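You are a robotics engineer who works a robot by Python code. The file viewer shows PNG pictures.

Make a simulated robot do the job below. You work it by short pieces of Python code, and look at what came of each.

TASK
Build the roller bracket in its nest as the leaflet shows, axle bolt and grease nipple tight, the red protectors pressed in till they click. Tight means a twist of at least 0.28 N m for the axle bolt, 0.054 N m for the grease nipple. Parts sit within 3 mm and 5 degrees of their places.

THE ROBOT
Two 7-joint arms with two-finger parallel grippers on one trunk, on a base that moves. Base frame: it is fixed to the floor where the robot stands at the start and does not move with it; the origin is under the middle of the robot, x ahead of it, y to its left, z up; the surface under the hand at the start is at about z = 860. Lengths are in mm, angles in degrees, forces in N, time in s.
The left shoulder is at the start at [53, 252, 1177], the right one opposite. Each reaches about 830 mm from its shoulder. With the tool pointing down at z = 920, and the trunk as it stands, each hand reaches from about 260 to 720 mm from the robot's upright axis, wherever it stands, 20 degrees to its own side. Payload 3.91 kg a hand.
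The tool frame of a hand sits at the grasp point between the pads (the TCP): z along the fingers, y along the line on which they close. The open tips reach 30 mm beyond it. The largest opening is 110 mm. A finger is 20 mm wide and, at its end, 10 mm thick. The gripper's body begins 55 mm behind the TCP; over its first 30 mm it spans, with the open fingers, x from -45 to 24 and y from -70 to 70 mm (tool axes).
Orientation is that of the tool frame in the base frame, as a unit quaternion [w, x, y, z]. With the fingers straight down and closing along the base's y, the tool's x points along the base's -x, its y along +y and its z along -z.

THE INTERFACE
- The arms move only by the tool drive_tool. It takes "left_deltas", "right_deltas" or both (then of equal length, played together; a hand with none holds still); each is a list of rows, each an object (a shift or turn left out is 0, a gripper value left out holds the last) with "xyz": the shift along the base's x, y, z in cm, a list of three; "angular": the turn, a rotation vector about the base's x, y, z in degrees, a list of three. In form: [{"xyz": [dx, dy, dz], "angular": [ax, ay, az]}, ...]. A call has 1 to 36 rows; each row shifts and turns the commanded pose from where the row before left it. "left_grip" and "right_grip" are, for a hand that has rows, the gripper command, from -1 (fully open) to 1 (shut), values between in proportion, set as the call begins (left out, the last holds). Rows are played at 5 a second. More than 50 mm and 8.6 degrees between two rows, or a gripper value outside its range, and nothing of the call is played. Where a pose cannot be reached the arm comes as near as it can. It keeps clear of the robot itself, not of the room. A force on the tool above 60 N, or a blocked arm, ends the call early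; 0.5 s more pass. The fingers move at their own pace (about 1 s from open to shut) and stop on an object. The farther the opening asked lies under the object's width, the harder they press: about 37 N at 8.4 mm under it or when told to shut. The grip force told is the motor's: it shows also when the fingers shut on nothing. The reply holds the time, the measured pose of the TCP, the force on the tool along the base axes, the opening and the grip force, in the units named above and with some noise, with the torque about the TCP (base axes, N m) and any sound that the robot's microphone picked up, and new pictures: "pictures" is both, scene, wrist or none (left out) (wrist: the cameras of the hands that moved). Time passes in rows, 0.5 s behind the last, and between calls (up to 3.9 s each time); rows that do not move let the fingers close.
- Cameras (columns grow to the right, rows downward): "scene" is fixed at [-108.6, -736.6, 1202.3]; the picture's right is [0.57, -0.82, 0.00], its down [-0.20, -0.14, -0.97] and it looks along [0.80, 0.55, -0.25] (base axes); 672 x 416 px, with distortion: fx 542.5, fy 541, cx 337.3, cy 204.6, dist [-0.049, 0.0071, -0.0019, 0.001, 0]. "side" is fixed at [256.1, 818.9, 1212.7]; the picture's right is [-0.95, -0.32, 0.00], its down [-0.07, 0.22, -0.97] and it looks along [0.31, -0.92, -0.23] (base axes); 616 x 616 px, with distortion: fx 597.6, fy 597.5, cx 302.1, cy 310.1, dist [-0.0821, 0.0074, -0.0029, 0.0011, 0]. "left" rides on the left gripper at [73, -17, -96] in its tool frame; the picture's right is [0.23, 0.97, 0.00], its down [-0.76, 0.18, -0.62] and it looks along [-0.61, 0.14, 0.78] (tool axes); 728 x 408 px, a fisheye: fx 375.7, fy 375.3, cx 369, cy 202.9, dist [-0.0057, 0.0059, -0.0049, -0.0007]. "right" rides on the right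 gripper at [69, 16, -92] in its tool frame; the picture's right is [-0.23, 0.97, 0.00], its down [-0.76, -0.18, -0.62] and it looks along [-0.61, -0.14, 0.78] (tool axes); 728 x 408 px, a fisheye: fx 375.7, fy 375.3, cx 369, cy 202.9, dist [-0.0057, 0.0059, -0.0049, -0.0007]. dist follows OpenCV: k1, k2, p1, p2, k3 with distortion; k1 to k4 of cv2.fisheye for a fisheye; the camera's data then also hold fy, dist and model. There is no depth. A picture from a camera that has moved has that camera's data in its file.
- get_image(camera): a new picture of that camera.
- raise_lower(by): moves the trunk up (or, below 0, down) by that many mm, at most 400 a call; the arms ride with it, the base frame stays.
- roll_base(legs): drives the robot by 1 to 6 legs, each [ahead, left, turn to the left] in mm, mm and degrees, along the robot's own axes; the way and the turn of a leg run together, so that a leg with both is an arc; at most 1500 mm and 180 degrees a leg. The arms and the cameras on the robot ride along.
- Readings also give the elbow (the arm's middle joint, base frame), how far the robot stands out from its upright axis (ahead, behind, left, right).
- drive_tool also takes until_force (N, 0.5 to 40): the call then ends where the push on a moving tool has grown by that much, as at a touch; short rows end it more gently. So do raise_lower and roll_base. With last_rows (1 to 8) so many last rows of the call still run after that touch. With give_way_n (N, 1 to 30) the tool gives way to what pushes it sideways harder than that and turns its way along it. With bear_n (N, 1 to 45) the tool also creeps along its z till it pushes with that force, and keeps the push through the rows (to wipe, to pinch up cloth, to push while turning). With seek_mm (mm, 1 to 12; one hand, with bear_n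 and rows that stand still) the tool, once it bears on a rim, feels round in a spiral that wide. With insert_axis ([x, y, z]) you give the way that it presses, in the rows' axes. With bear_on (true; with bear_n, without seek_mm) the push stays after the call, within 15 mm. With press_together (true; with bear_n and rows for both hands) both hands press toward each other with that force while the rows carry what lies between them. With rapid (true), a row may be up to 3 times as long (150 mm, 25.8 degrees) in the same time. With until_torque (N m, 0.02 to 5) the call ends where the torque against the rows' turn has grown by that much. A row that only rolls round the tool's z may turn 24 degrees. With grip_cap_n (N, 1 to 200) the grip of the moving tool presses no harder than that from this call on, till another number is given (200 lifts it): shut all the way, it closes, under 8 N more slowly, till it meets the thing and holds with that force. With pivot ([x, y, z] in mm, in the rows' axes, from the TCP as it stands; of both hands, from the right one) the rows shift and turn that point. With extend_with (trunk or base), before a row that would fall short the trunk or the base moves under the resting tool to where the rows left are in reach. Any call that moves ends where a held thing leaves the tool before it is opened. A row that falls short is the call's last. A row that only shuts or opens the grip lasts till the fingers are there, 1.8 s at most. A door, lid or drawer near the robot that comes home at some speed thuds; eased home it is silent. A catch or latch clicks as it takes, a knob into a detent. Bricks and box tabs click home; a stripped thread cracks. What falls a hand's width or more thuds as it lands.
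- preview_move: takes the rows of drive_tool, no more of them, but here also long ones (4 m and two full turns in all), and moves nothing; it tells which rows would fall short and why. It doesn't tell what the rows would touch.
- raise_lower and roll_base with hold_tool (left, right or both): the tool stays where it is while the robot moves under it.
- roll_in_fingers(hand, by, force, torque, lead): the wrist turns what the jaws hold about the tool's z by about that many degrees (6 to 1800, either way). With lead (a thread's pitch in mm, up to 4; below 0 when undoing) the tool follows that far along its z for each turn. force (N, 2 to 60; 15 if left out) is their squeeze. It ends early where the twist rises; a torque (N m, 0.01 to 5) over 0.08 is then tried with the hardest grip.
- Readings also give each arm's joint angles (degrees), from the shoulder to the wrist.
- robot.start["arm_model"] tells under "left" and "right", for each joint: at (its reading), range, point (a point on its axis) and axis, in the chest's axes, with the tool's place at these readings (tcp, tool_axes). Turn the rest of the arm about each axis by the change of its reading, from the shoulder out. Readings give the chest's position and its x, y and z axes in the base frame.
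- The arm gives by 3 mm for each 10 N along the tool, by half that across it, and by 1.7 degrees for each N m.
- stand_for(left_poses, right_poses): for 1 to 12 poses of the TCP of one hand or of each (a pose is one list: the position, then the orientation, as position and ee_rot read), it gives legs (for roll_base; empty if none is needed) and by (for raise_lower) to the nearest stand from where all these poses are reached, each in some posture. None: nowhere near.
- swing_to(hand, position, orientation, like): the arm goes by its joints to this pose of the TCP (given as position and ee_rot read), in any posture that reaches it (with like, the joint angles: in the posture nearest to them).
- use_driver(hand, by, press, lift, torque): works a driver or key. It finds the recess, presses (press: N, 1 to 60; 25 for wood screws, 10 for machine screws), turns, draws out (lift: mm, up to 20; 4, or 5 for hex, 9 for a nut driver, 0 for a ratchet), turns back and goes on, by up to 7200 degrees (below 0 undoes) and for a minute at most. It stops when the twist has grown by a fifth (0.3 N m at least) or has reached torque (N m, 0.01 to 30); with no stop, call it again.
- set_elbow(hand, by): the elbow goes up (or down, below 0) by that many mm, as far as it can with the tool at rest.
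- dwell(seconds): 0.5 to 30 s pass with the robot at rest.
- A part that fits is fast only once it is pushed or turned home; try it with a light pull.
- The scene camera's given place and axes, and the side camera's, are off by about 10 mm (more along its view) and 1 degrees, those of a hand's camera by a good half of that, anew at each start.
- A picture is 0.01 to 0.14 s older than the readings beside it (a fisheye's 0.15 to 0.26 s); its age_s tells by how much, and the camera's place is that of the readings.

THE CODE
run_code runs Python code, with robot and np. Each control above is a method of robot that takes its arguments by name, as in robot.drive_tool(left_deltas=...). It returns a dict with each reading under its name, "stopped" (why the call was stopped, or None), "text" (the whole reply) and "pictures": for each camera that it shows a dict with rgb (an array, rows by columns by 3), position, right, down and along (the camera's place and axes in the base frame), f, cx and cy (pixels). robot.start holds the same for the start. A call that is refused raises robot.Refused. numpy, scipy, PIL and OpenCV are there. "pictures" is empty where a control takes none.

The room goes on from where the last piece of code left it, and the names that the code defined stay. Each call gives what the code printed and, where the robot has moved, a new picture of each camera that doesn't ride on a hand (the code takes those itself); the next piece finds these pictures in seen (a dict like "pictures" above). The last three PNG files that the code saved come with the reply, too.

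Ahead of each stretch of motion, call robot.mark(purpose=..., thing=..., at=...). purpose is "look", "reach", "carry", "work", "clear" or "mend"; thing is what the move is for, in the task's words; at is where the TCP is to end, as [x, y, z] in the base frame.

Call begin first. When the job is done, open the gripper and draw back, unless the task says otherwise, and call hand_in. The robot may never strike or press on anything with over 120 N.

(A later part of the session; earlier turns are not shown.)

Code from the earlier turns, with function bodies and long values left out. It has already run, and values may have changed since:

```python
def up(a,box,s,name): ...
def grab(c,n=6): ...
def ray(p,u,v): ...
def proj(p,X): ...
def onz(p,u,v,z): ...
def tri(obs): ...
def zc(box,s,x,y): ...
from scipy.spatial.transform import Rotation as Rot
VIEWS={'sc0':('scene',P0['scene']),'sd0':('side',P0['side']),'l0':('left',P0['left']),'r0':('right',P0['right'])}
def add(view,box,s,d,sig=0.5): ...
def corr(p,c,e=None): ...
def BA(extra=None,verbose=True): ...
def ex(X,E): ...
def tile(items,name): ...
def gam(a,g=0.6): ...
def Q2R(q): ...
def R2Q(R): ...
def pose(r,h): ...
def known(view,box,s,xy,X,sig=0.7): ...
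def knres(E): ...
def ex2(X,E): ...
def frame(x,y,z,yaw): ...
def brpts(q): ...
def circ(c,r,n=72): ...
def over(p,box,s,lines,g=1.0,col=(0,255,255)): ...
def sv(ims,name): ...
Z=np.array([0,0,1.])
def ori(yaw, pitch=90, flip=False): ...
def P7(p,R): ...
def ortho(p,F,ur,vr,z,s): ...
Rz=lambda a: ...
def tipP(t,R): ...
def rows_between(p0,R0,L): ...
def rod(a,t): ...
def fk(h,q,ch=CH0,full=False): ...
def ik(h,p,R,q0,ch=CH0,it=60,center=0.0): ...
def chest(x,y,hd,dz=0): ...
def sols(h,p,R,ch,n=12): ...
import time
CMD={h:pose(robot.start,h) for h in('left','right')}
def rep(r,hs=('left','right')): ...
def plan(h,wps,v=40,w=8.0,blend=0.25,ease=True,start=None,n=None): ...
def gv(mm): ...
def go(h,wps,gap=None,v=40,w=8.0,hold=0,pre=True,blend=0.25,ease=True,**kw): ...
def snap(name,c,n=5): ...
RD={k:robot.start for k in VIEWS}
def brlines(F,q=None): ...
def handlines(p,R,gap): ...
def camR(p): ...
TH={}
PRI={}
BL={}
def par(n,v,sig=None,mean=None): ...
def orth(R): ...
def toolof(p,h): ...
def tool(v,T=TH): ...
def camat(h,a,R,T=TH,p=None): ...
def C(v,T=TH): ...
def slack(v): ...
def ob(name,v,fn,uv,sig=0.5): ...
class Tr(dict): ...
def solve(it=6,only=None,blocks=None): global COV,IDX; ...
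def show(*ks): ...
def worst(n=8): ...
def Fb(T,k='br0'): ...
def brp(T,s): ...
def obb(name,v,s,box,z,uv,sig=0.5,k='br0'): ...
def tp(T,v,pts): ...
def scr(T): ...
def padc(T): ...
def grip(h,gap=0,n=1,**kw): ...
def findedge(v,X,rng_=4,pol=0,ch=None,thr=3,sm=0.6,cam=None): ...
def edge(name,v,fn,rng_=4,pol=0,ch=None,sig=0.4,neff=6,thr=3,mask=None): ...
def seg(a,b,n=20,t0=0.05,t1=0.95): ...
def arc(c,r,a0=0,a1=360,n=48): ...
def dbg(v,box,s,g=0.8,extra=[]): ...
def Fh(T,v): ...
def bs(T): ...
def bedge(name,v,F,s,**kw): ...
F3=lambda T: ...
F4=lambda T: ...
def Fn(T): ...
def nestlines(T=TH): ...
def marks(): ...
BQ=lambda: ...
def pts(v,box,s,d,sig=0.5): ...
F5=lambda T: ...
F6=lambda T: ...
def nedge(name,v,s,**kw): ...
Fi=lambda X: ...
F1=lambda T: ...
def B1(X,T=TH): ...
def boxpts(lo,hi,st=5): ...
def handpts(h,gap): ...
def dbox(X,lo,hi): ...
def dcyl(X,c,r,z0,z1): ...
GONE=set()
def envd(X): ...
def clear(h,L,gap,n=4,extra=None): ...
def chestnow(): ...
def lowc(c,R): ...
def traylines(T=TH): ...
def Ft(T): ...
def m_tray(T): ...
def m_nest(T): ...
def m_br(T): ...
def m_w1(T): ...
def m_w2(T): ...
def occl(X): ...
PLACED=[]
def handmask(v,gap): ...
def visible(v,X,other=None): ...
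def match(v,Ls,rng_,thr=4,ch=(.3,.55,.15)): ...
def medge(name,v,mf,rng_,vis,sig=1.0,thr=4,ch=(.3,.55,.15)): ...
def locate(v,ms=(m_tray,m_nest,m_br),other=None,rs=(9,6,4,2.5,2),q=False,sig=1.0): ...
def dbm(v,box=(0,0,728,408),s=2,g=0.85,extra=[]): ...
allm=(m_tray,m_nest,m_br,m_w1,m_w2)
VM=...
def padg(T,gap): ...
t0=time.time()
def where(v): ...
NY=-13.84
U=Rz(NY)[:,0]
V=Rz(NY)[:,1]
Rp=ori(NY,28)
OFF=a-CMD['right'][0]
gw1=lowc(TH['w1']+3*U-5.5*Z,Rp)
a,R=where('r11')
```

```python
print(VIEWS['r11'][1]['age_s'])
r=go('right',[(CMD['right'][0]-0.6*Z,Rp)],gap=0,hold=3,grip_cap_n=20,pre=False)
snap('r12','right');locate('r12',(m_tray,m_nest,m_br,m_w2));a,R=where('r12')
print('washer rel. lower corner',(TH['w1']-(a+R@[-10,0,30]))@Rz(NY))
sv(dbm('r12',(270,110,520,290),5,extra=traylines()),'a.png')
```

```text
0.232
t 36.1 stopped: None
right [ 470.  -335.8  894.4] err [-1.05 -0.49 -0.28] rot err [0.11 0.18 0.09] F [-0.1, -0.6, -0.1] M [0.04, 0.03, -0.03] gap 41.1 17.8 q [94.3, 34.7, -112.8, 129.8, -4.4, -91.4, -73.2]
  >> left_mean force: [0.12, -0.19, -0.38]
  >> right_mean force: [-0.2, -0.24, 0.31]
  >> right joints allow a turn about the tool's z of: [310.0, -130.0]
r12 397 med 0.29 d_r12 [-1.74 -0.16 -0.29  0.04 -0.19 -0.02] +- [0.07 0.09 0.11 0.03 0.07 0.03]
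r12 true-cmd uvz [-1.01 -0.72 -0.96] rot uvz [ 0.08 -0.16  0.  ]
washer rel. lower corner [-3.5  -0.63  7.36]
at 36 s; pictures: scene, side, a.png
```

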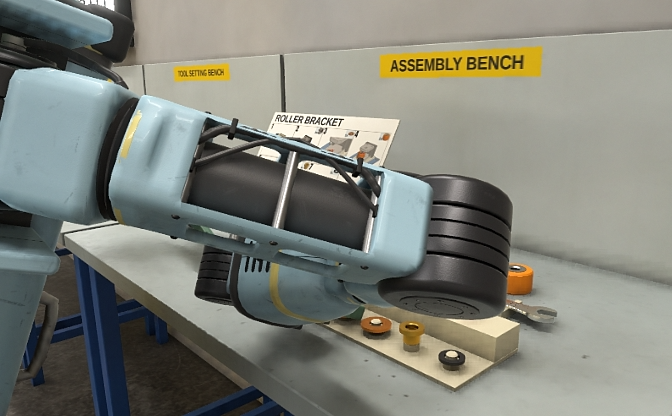

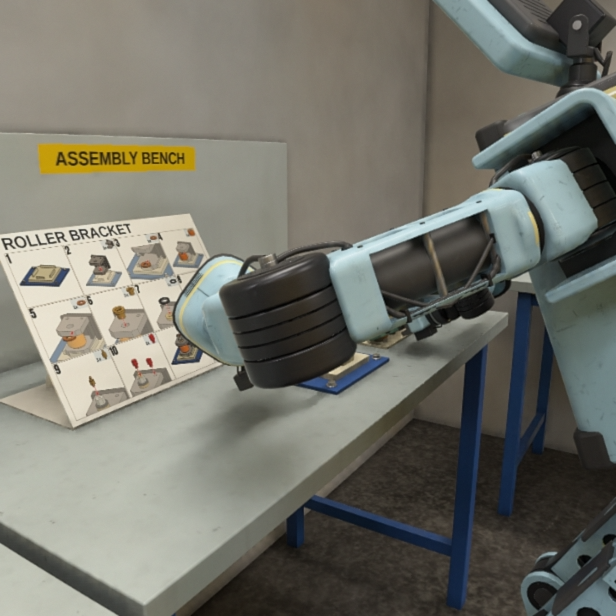

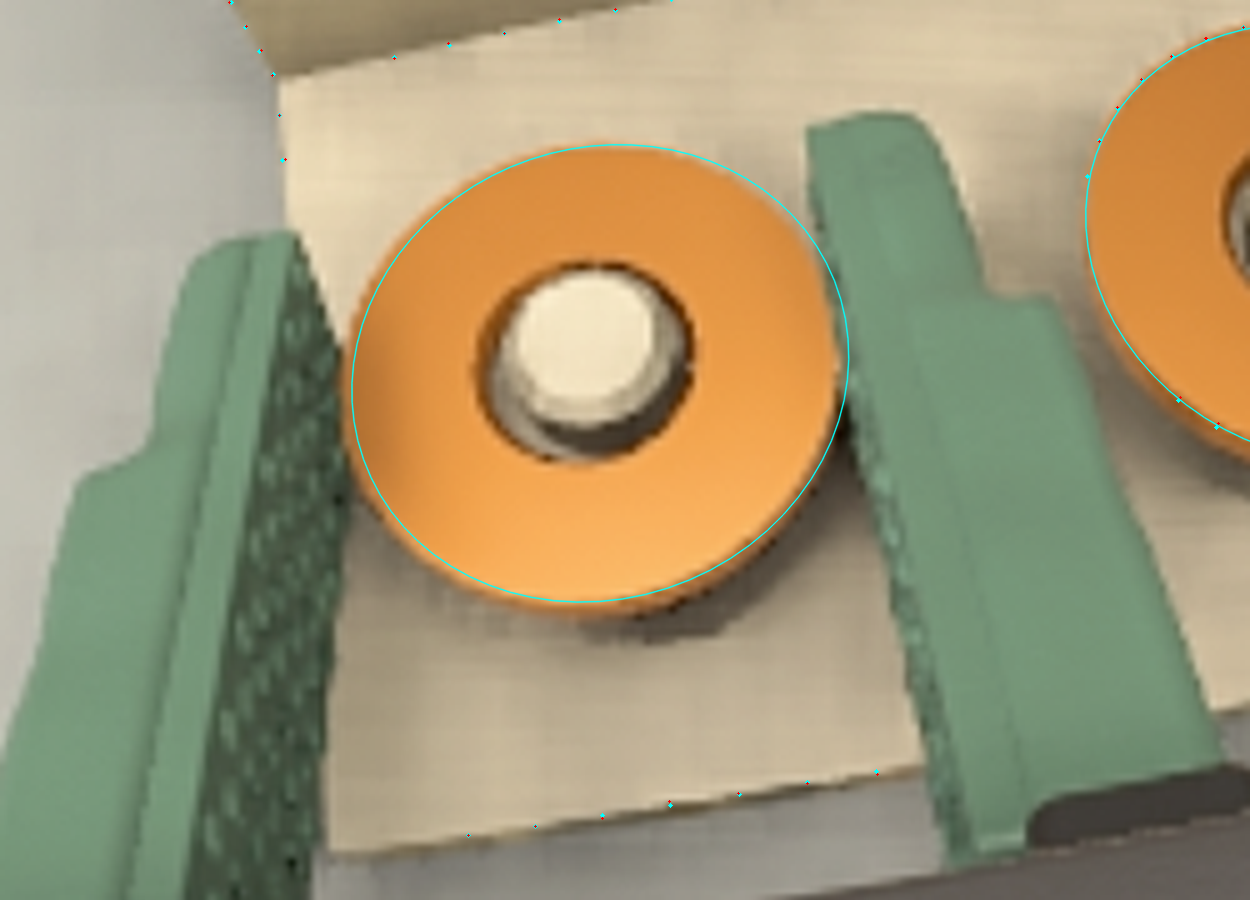

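```python
for v in('r10','r11','r9'): PRI['d_'+v]=(np.zeros(6),np.array([2,2,3,.5,.5,.5]))
VM['r11']=allm;VM['r12']=(m_tray,m_nest,m_br,m_w2)
OFF=a-CMD['right'][0]
wt=R.T@(TH['w1']-a);wt[1]=0;print(wt)
GONE.add('w1')
t2=TH['brs'][6]
tgt=F1(TH)([0,0,t2+7.9])-Rp@wt
pre=tgt-14*U+4*Z
p0=CMD['right'][0]
wp=[(p0+30*Z,Rp),(pre-OFF-22*U-70*V+3*Z,Rp),(pre-OFF,Rp)]
rows,L=plan('right',wp,30);print(len(rows),clear('right',[(p+OFF,R_) for p,R_ in L],42,6,extra=(circ([0,0,-4],21)@Rp+wt)))
robot.mark(purpose='carry',thing='lower thrust washer',at=tgt.tolist())
r=go('right',wp,v=30,hold=3)
snap('r13','right');snap('l13','left')
def held(h,v,T=TH): return tp(T,v,wt)
locate('r13',other=[circ(held('right','r13'),24)]);a,R=where('r13')
def rhand(v):
    a,R=tool(v);D=handpts(VIEWS[v][0],RD[v][VIEWS[v][0]+'_finger_gap']);return [D[k]@R.T+a for k in D]
locate('l13',other=rhand('r13')+[circ(held('right','r13'),22)])
ex_=[circ(held('right','r13'),21.1),circ(held('right','r13')-4*Z,21.1),circ(held('right','r13'),8.5)]
sv(dbm('r13',extra=ex_),'a.png');sv(dbm('l13',(210,60,410,220),7,extra=ex_+handlines(a,R,42)[:4])[::-1,::-1],'b.png')
```

```text
[-5.13  0.   23.47]
10 [(('fing', 'lower'), (5.4, 9)), (('fing', 'upper'), (6.2, 9)), (('held', 'lower'), (8.7, 9)), (('fing', 'nest'), (9.6, 9)), (('fing', 'w2'), (11.7, 0)), (('held', 'nest'), (13.0, 9))]
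t 38.8 stopped: None
right [ 507.5 -146.4  923.8] err [-0.96 -1.68  0.35] rot err [0.05 0.19 0.19] F [0.4, -0.1, -0.6] M [0.02, 0.01, -0.02] gap 41.1 18.1 q [90.7, 0.5, -102.9, 110.3, 5.5, -105.6, -76.7]
  >> left_mean force: [-0.1, -0.25, -0.14]
  >> right_mean force: [-0.18, -0.08, -0.42]
  >> right joints allow a turn about the tool's z of: [200.0, -110.0]
r13 242 med 0.28 d_r13 [-1.17 -0.08 -0.71  0.04  0.05 -0.04] +- [0.08 0.05 0.1  0.04 0.07 0.04]
r13 true-cmd uvz [-1.48 -1.01 -0.05] rot uvz [-0.04  0.05 -0.08]
l13 317 med 0.38 d_l13 [-0.48  1.29  0.41  0.02  0.2  -0.01] +- [0.17 0.24 0.1  0.04 0.05 0.06]
at 39 s; pictures: scene, side, a.png, b.png
```

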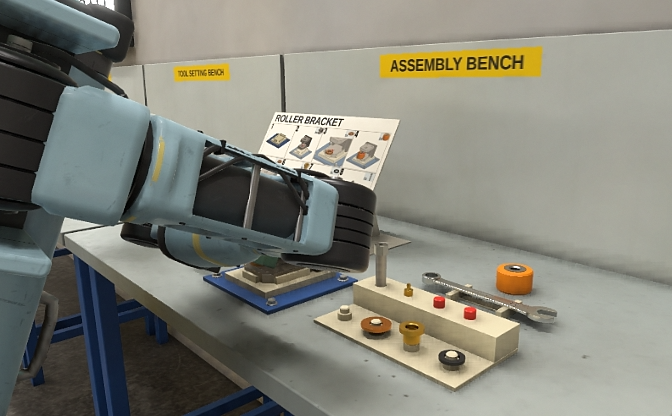

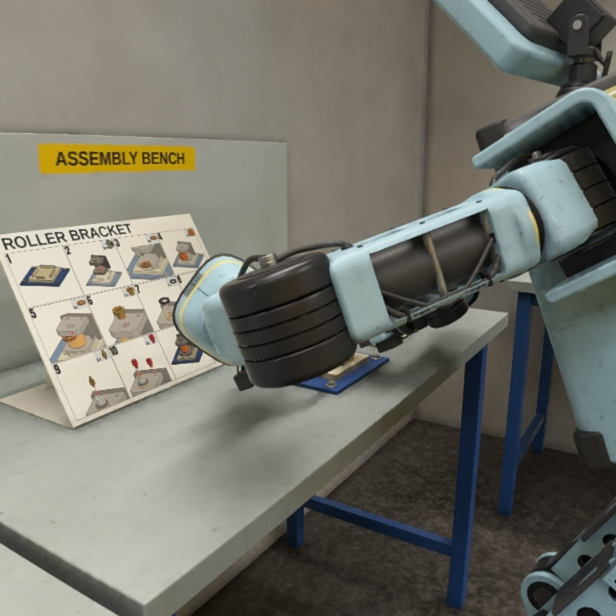

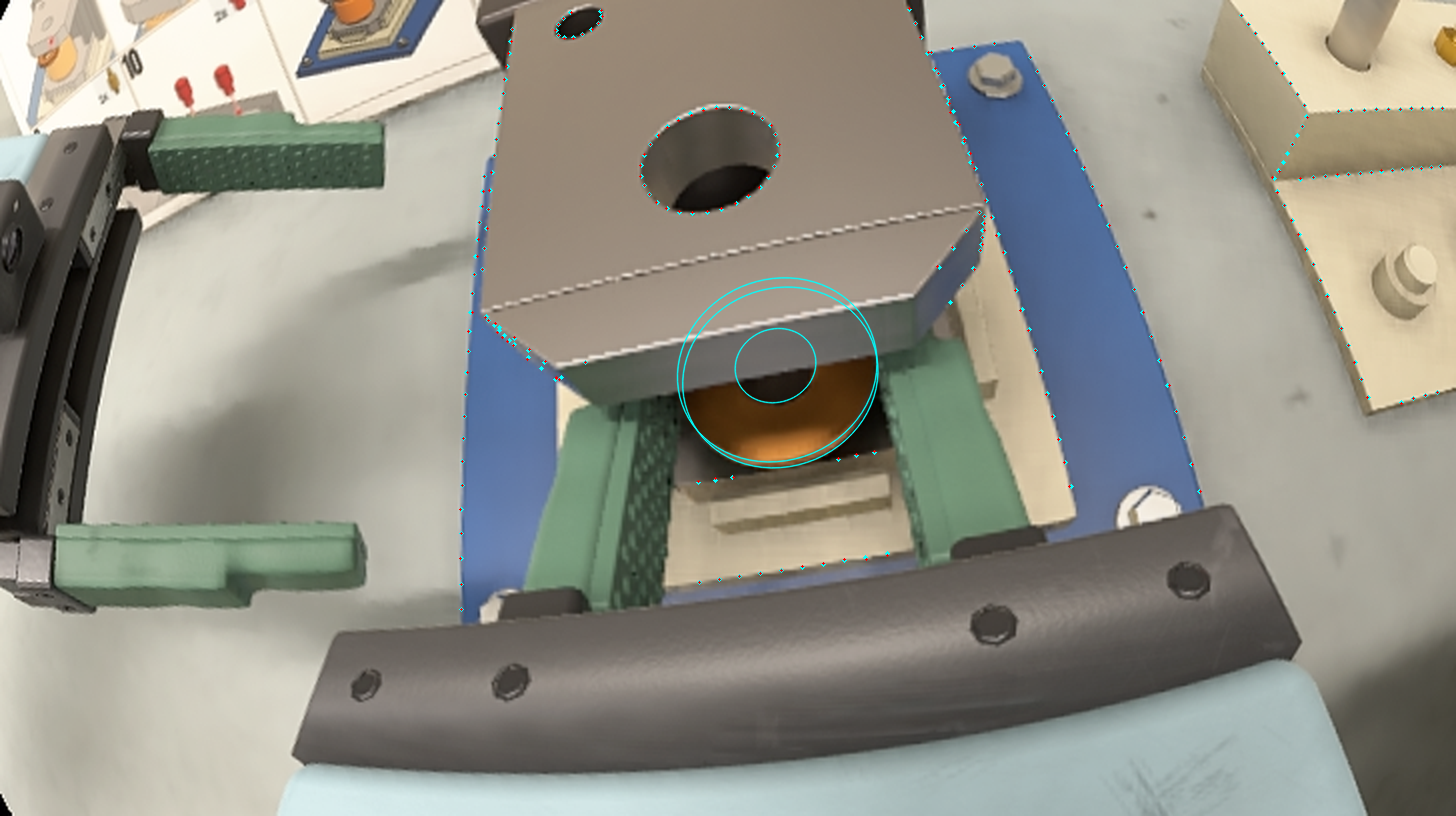

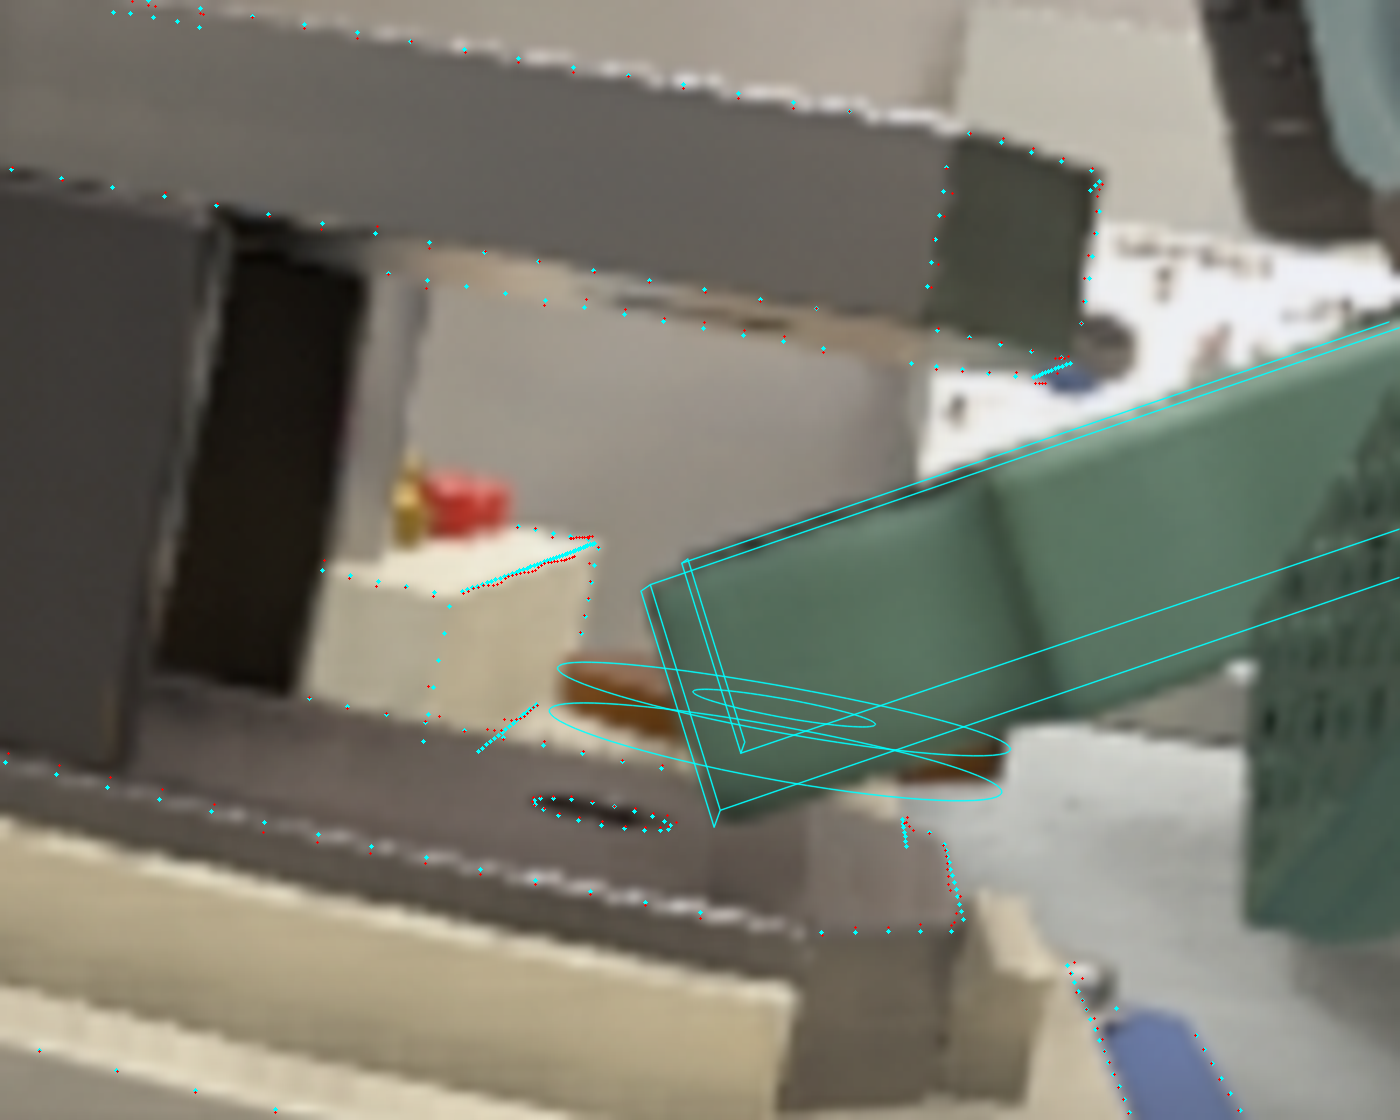

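```python
VM['r13']=allm[:3];VM['l13']=allm[:3]
solve(3);show('right','brs','br1','w2','rad');a,R=where('r13');OFF=a-CMD['right'][0]
print(B1(a+R@wt))
t2=TH['brs'][6]
tgt=F1(TH)([0,0,t2+7.9])-Rp@wt
r=go('right',[(tgt-OFF-5*U+0.7*Z,Rp),(tgt-OFF,Rp)],v=8,hold=3)
snap('r14','right');snap('l14','left')
locate('r14',other=[circ(held('right','r14'),24)]);a,R=where('r14');print(B1(a+R@wt),B1(a+R@[-10,0,30])[2]-t2)
locate('l14',other=rhand('r14')+[circ(held('right','r14'),22)])
ex_=[circ(F1(TH)([0,0,t2+5]),21.1),circ(F1(TH)([0,0,t2+9]),21.1)]
sv(dbm('l14',(210,60,410,220),7,extra=ex_+handlines(a,R,42)[:4])[::-1,::-1],'b.png')
```

```text
right [ -3.88  -5.98 -18.07  -0.57  -0.74   0.03  -0.07] +- [0.18 0.36 0.41 0.12 0.08 0.07 0.08]
brs [ 32.71  61.73  79.62  13.19  78.39  15.43  15.93  48.01  23.96  36.32  19.06 101.66  77.23] +- [0.1  0.22 0.14 0.08 0.18 0.07 0.15 0.13 0.1  0.41 0.33 0.6  0.49]
br1 [ 538.98 -152.89  879.31  -13.8 ] +- [0.39 0.4  0.35 0.1 ]
w2 [ 472.87 -401.99  878.39] +- [0.53 0.52 0.42]
rad [21.11  8.5  16.   16.    8.5  29.  ] +- [0.05 1.   1.   1.   1.   1.  ]
r13 true-cmd uvz [-0.99 -0.9  -0.02] rot uvz [-0.03  0.07 -0.06]
[-14.29  -0.29  28.55]
t 40.3 stopped: None
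right [ 522.2 -147.9  919.1] err [-0.18 -0.04  0.39] rot err [0.11 0.18 0.09] F [-0.3, 0.1, -0.6] M [0.01, 0.0, -0.01] gap 41.1 18.3 q [90.9, 0.8, -102.7, 107.9, 5.6, -102.8, -77.2]
  >> left_mean force: [0.1, -0.19, 0.08]
  >> right_mean force: [-0.12, -0.28, -0.17]
  >> right joints allow a turn about the tool's z of: [200.0, -120.0]
r14 238 med 0.29 d_r14 [ 0.9  -0.95  0.04 -0.01 -0.02 -0.02] +- [0.08 0.04 0.09 0.03 0.08 0.04]
r14 true-cmd uvz [-0.8  -0.81  0.48] rot uvz [-0.01  0.06 -0.03]
[ 0.17  0.08 24.31] 1.0052661781379904
l14 223 med 0.27 d_l14 [-0.05  1.34  0.32  0.01  0.26 -0.04] +- [0.21 0.24 0.13 0.07 0.05 0.08]
at 40 s; pictures: scene, side, b.png
```

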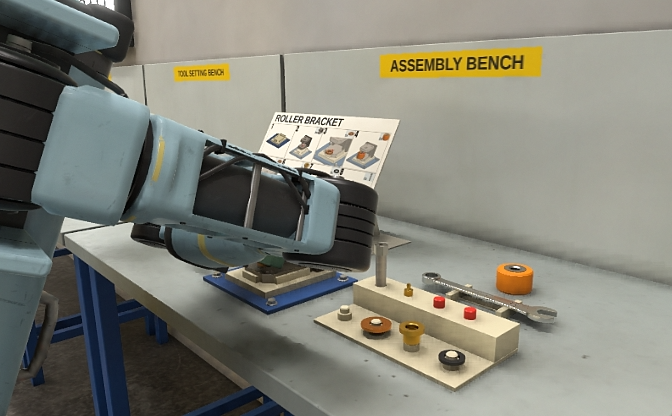

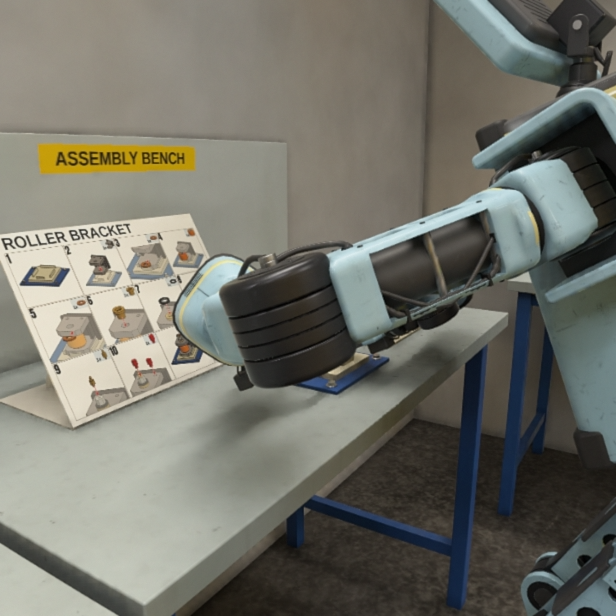

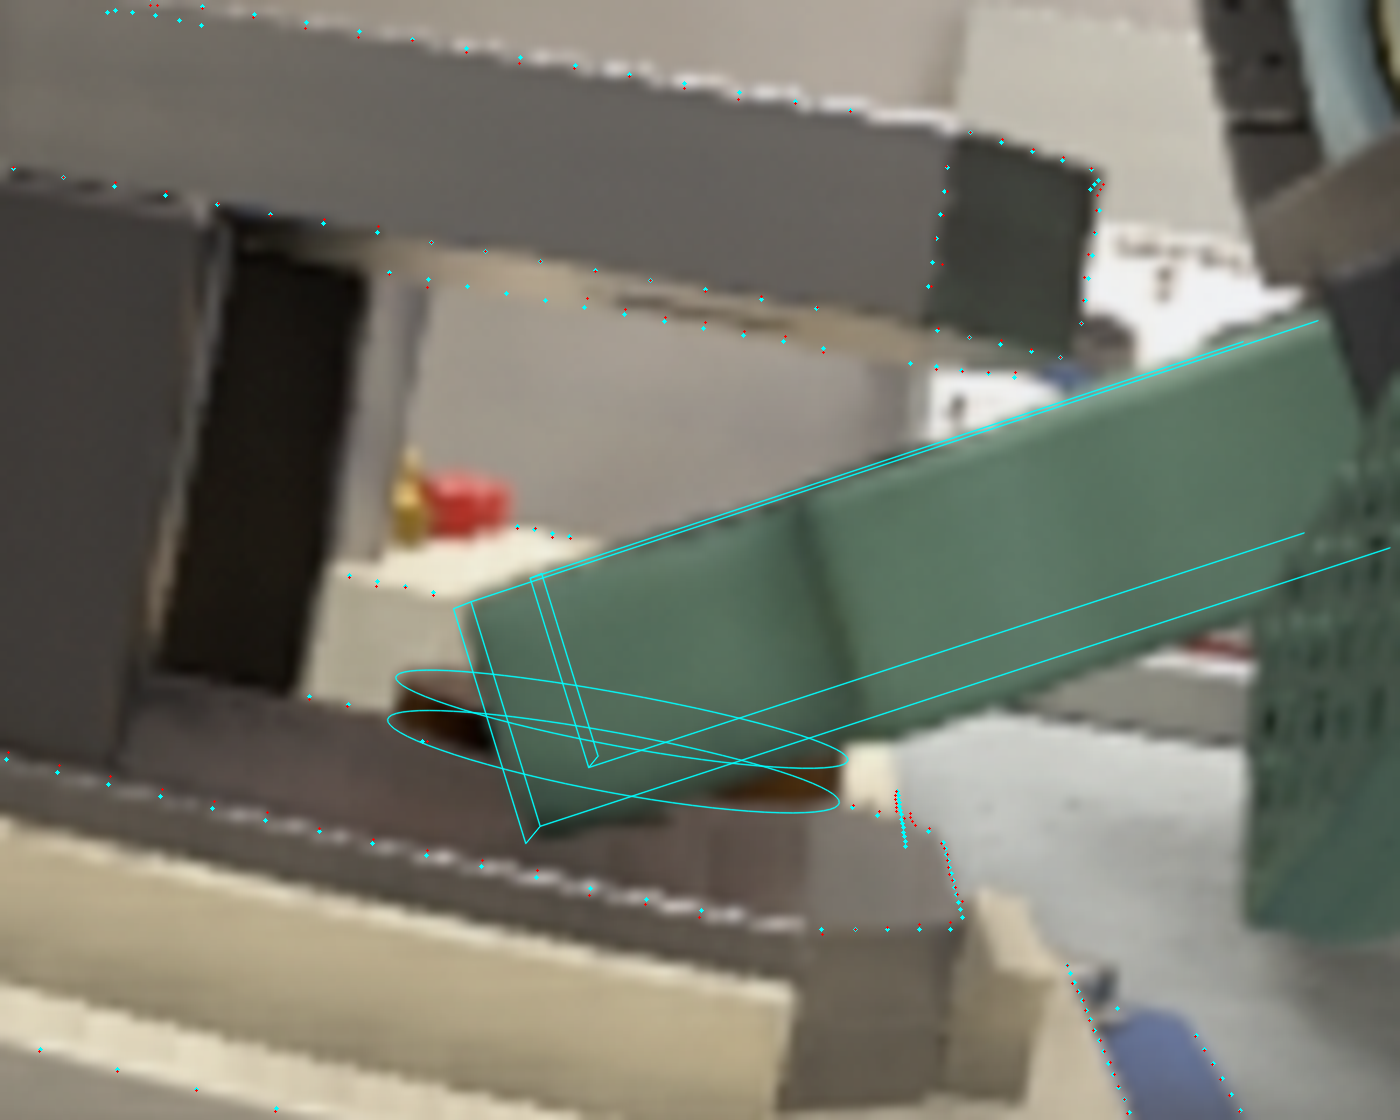

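```python
robot.mark(purpose='clear',thing='lower thrust washer',at=(tgt-55*U+10*Z).tolist())
r=go('right',[(CMD['right'][0]-0.4*Z,Rp)],gap=54,hold=2,pre=False)
snap('r15','right');snap('l15','left')
locate('r15',other=[circ(held('right','r15'),24)]);locate('l15',other=rhand('r15')+[circ(held('right','r15')-5*Z,22)])
ex_=[circ(F1(TH)([0,0,t2]),21.1),circ(F1(TH)([0,0,t2+4]),21.1)]
sv([over(C('l15'),(240,80,370,160),7,ex_,0.6)[::-1,::-1],over(C('r15'),(310,170,470,270),4,ex_,0.6)],'b.png')
a1,R1=tool('l1')
def intool(v,uv,axis,val):
    o,d=ray(C(v),*uv);o=R1.T@(o-a1);d=R1.T@d;return o+d*(val-o[axis])/d[axis]
print([intool('sd1',zc((0,200),3.2,*p),1,-17) for p in[(448,340),(445,240)]],[intool('sc1',zc((90,60),6,x-704,y),0,-40) for x,y in[(1006,491),(1094,488),(1088,413)]])
FW=frame(TH['rol'][0],TH['rol'][1],0,NY)
sv([ortho(C(v),FW,(-135,40),(-60,125),879.5,3.6) for v in('l5','sc0')],'a.png')
sv([ortho(C(v),FW,(-135,40),(-60,125),879.5,3.6) for v in('r0','sd0')],'c.png')
```

```text
t 41.3 stopped: None
right [ 522.1 -147.9  918.7] err [-0.28 -0.04  0.39] rot err [0.09 0.02 0.09] F [0.1, -0.4, 2.0] M [0.0, -0.07, 0.02] gap 54.3 0.1 q [90.8, 0.8, -102.8, 107.8, 5.4, -102.8, -77.1]
  >> left_mean force: [0.07, 0.09, -0.1]
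  >> right_mean force: [0.32, 0.29, 1.89]
  >> right joints allow a turn about the tool's z of: [200.0, -120.0]
r15 218 med 0.28 d_r15 [-0.69  0.74 -1.25  0.05  0.13  0.01] +- [0.08 0.05 0.1  0.03 0.08 0.05]
l15 233 med 0.33 d_l15 [-0.25  1.21  0.21 -0.03  0.27  0.02] +- [0.22 0.24 0.13 0.07 0.05 0.09]
[array([-43.04, -17.  , -60.98]), array([-44.34, -17.  , -95.04])] [array([-40.  , -15.39, -64.79]), array([-40.  ,  16.  , -64.66]), array([-40.  ,  16.11, -92.46])]
at 41 s; pictures: scene, side, b.png, a.png, c.png
```

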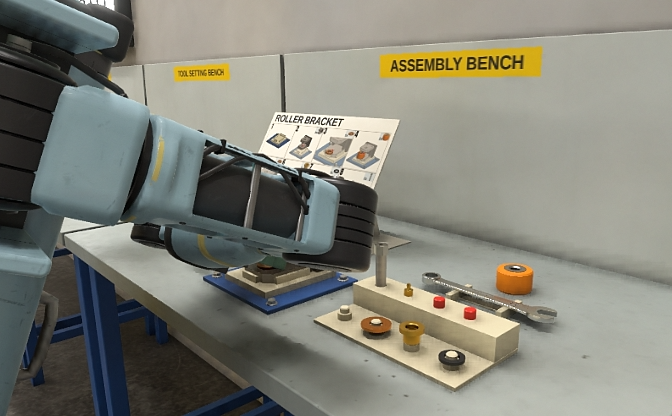

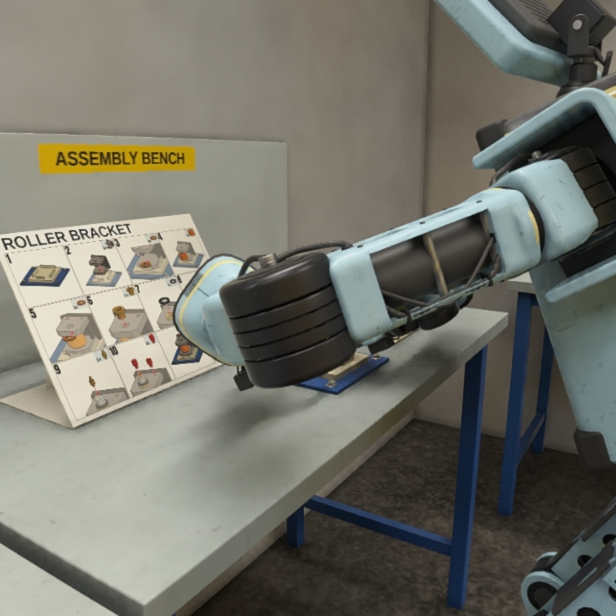

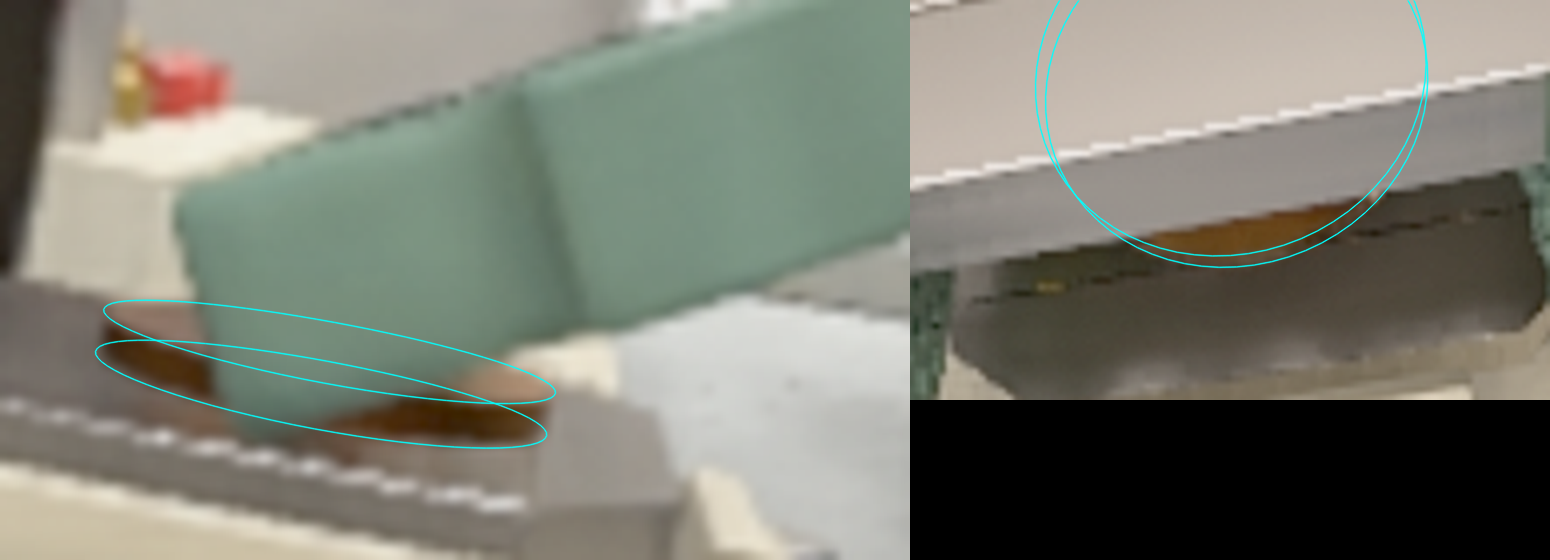

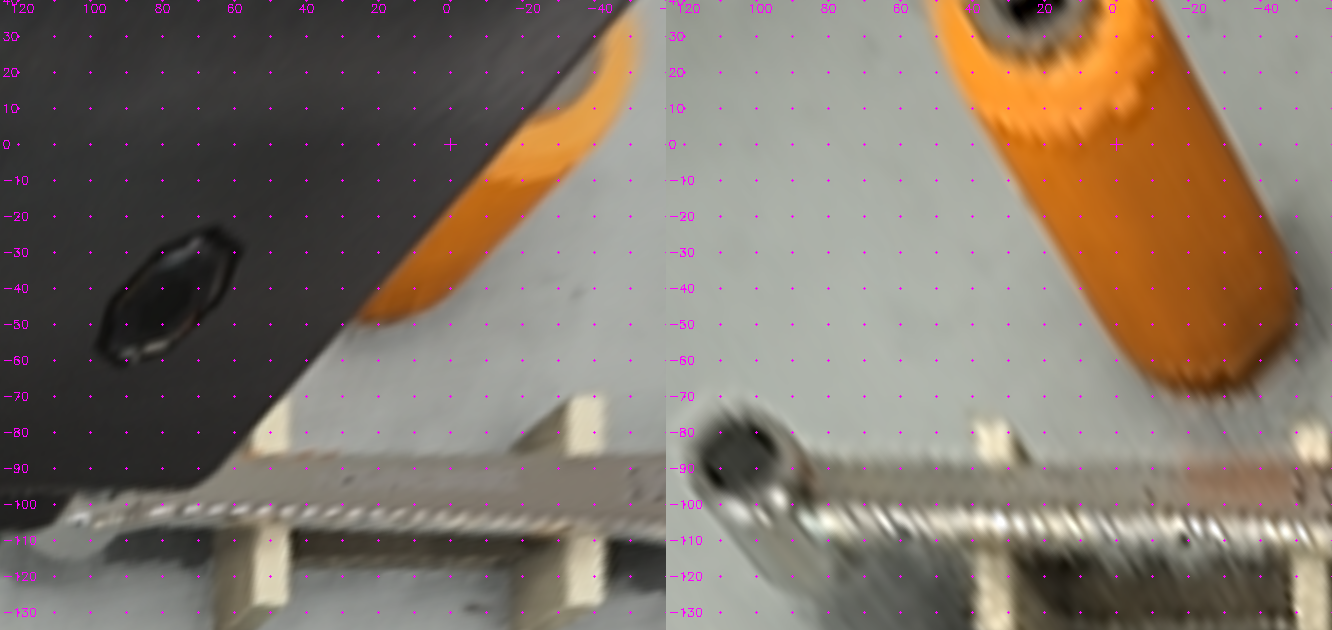

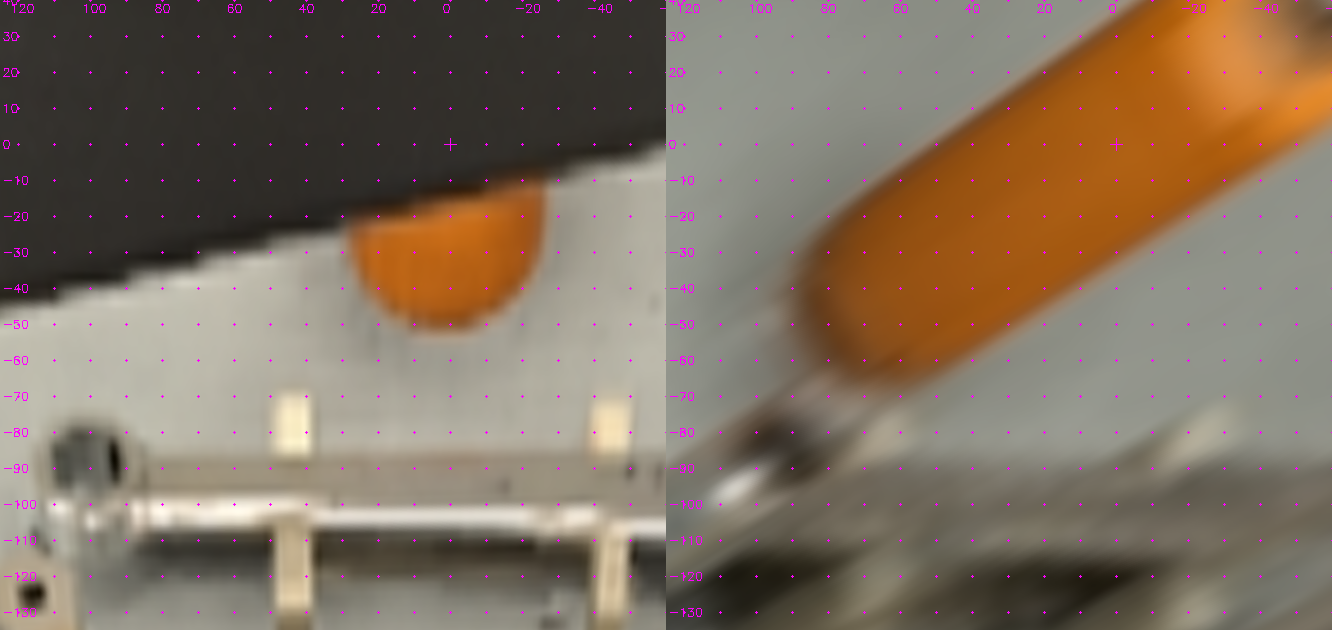

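```python
a,R=where('r15');print('corner above cheek at touch',B1(a+R@[-10,0,30])[2]-t2)
PLACED.append(([0,0,0],21,15.9,20))
R33=ori(NY,33);R42=ori(NY,44)
grol=lowc([*(TH['rol']-8*U)[:2],861.9],R33)
p0=CMD['right'][0];OFF=np.array([-1,-.7,0.])
wp=[(p0-14*U+4*Z,Rp),(p0-58*U+26*Z,ori(NY,31)),(p0-45*U-40*V+105*Z,R42),(grol-45*U+30*V+125*Z,R42),(grol-OFF+24*Z,R33)]
rows,L=plan('right',wp,36);print(len(rows),clear('right',[(p+OFF,R_) for p,R_ in L],76,8))
robot.mark(purpose='reach',thing='roller',at=grol.tolist())
print(robot.preview_move(right_deltas=rows)['text'])
print([B1(p+R_@[10,0,30]).round().tolist() for p,R_ in L])
```

```text
r15 true-cmd uvz [-0.85 -0.86  0.4 ] rot uvz [-0.03 -0.04 -0.04]
corner above cheek at touch 0.5652001766876857
20 [(('fing', 'lower'), (4.4, 0)), (('fing', 'upper'), (7.7, 0)), (('fing', 'rol'), (8.0, 18)), (('fing', 'nest'), (8.7, 0)), (('body', 'wrench'), (24.0, 19)), (('fing', 'bench'), (25.7, 19)), (('fing', 'bolt'), (26.8, 9)), (('fing', 'back'), (34.0, 0))]
every row is in reach
[[3.0, 1.0, 37.0], [-18.0, 1.0, 46.0], [-40.0, -3.0, 64.0], [-39.0, -17.0, 90.0], [-32.0, -33.0, 114.0], [-16.0, -53.0, 127.0], [8.0, -74.0, 129.0], [34.0, -97.0, 127.0], [61.0, -119.0, 126.0], [87.0, -141.0, 125.0], [114.0, -164.0, 124.0], [140.0, -186.0, 123.0], [167.0, -208.0, 122.0], [193.0, -230.0, 121.0], [218.0, -251.0, 115.0], [239.0, -267.0, 102.0], [257.0, -279.0, 80.0], [271.0, -289.0, 52.0], [281.0, -294.0, 33.0], [286.0, -297.0, 23.0]]
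at 41 s; pictures: scene, side
```

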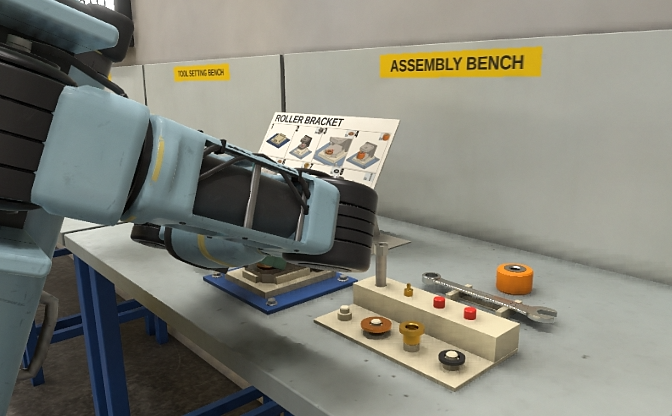

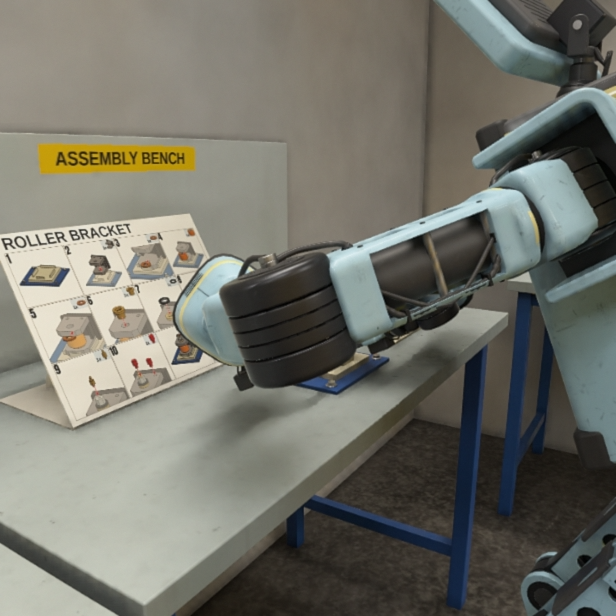

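```python
pe=p0-58*U+22*Z;Re=ori(NY,32)
robot.mark(purpose='clear',thing='lower thrust washer',at=pe.tolist())
r=go('right',[(p0-14*U+4*Z,Rp),(pe,Re)],v=24,hold=1)
snap('r16','right');snap('l16','left')
wp=[(p0-62*U-45*V+105*Z,R42),(grol-45*U+30*V+130*Z,R42),(grol-OFF-4*U+55*Z,ori(NY,35)),(grol-OFF+24*Z,R33)]
rows,L=plan('right',wp,38);cl=clear('right',[(p+OFF,R_) for p,R_ in L],78,4);print(len(rows),cl)
assert cl[0][1][0]>5
robot.mark(purpose='reach',thing='roller',at=grol.tolist())
r=go('right',wp,gap=78,v=38,hold=3)
snap('r17','right');snap('l17','left');snap('sc17','scene');snap('sd17','side')
locate('r16');locate('l17',(m_nest,m_br))
ex_=[circ(F1(TH)([0,0,t2+4.2]),21.1),circ(F1(TH)([0,0,t2+4.2]),8.5)]
sv([over(C('l17'),(240,80,370,160),7,ex_,0.6)[::-1,::-1],over(C('r16'),(310,60,470,200),4,ex_,0.6)],'b.png')
sv(over(C('r17'),(0,0,728,408),2,[circ(TH['rol'],8.5),circ(TH['rol']-4*Z,29)]+marks()+nestlines(),0.9),'a.png')
```

```text
t 42.8 stopped: None
right [ 466.3 -134.6  939.5] err [ 0.24 -0.61 -0.81] rot err [0.03 0.07 0.07] F [-0.1, -1.0, 0.7] M [-0.01, -0.01, 0.0] gap 54.3 0.1 q [90.4, -1.3, -100.5, 117.1, 10.3, -113.6, -76.4]
  >> right joints allow a turn about the tool's z of: [190.0, -120.0]
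18 [(('fing', 'rol'), (10.0, 17)), (('fing', 'upper'), (13.9, 0)), (('body', 'wrench'), (24.0, 17)), (('fing', 'bench'), (25.7, 17))]
t 47.1 stopped: None
right [ 717.5 -502.9  910.7] err [ 1.81 -0.47  0.07] rot err [-0.11 -0.04  0.06] F [-1.0, 0.6, -0.9] M [0.01, 0.0, 0.01] gap 78.1 0.0 q [95.1, 30.9, -89.7, 73.1, 23.9, -42.0, -109.5]
  >> left_mean force: [0.15, 0.21, -0.03]
  >> right_mean force: [0.11, -0.22, -0.19]
  >> right joints allow a turn about the tool's z of: [290.0, -110.0]
r16 296 med 0.22 d_r16 [-2.    0.87  0.74  0.15  0.08 -0.03] +- [0.1  0.08 0.14 0.04 0.08 0.04]
l17 222 med 0.35 d_l17 [ 0.19  0.46  0.23 -0.07  0.33 -0.23] +- [0.31 0.25 0.18 0.11 0.05 0.14]
at 47 s; pictures: scene, side, b.png, a.png
```

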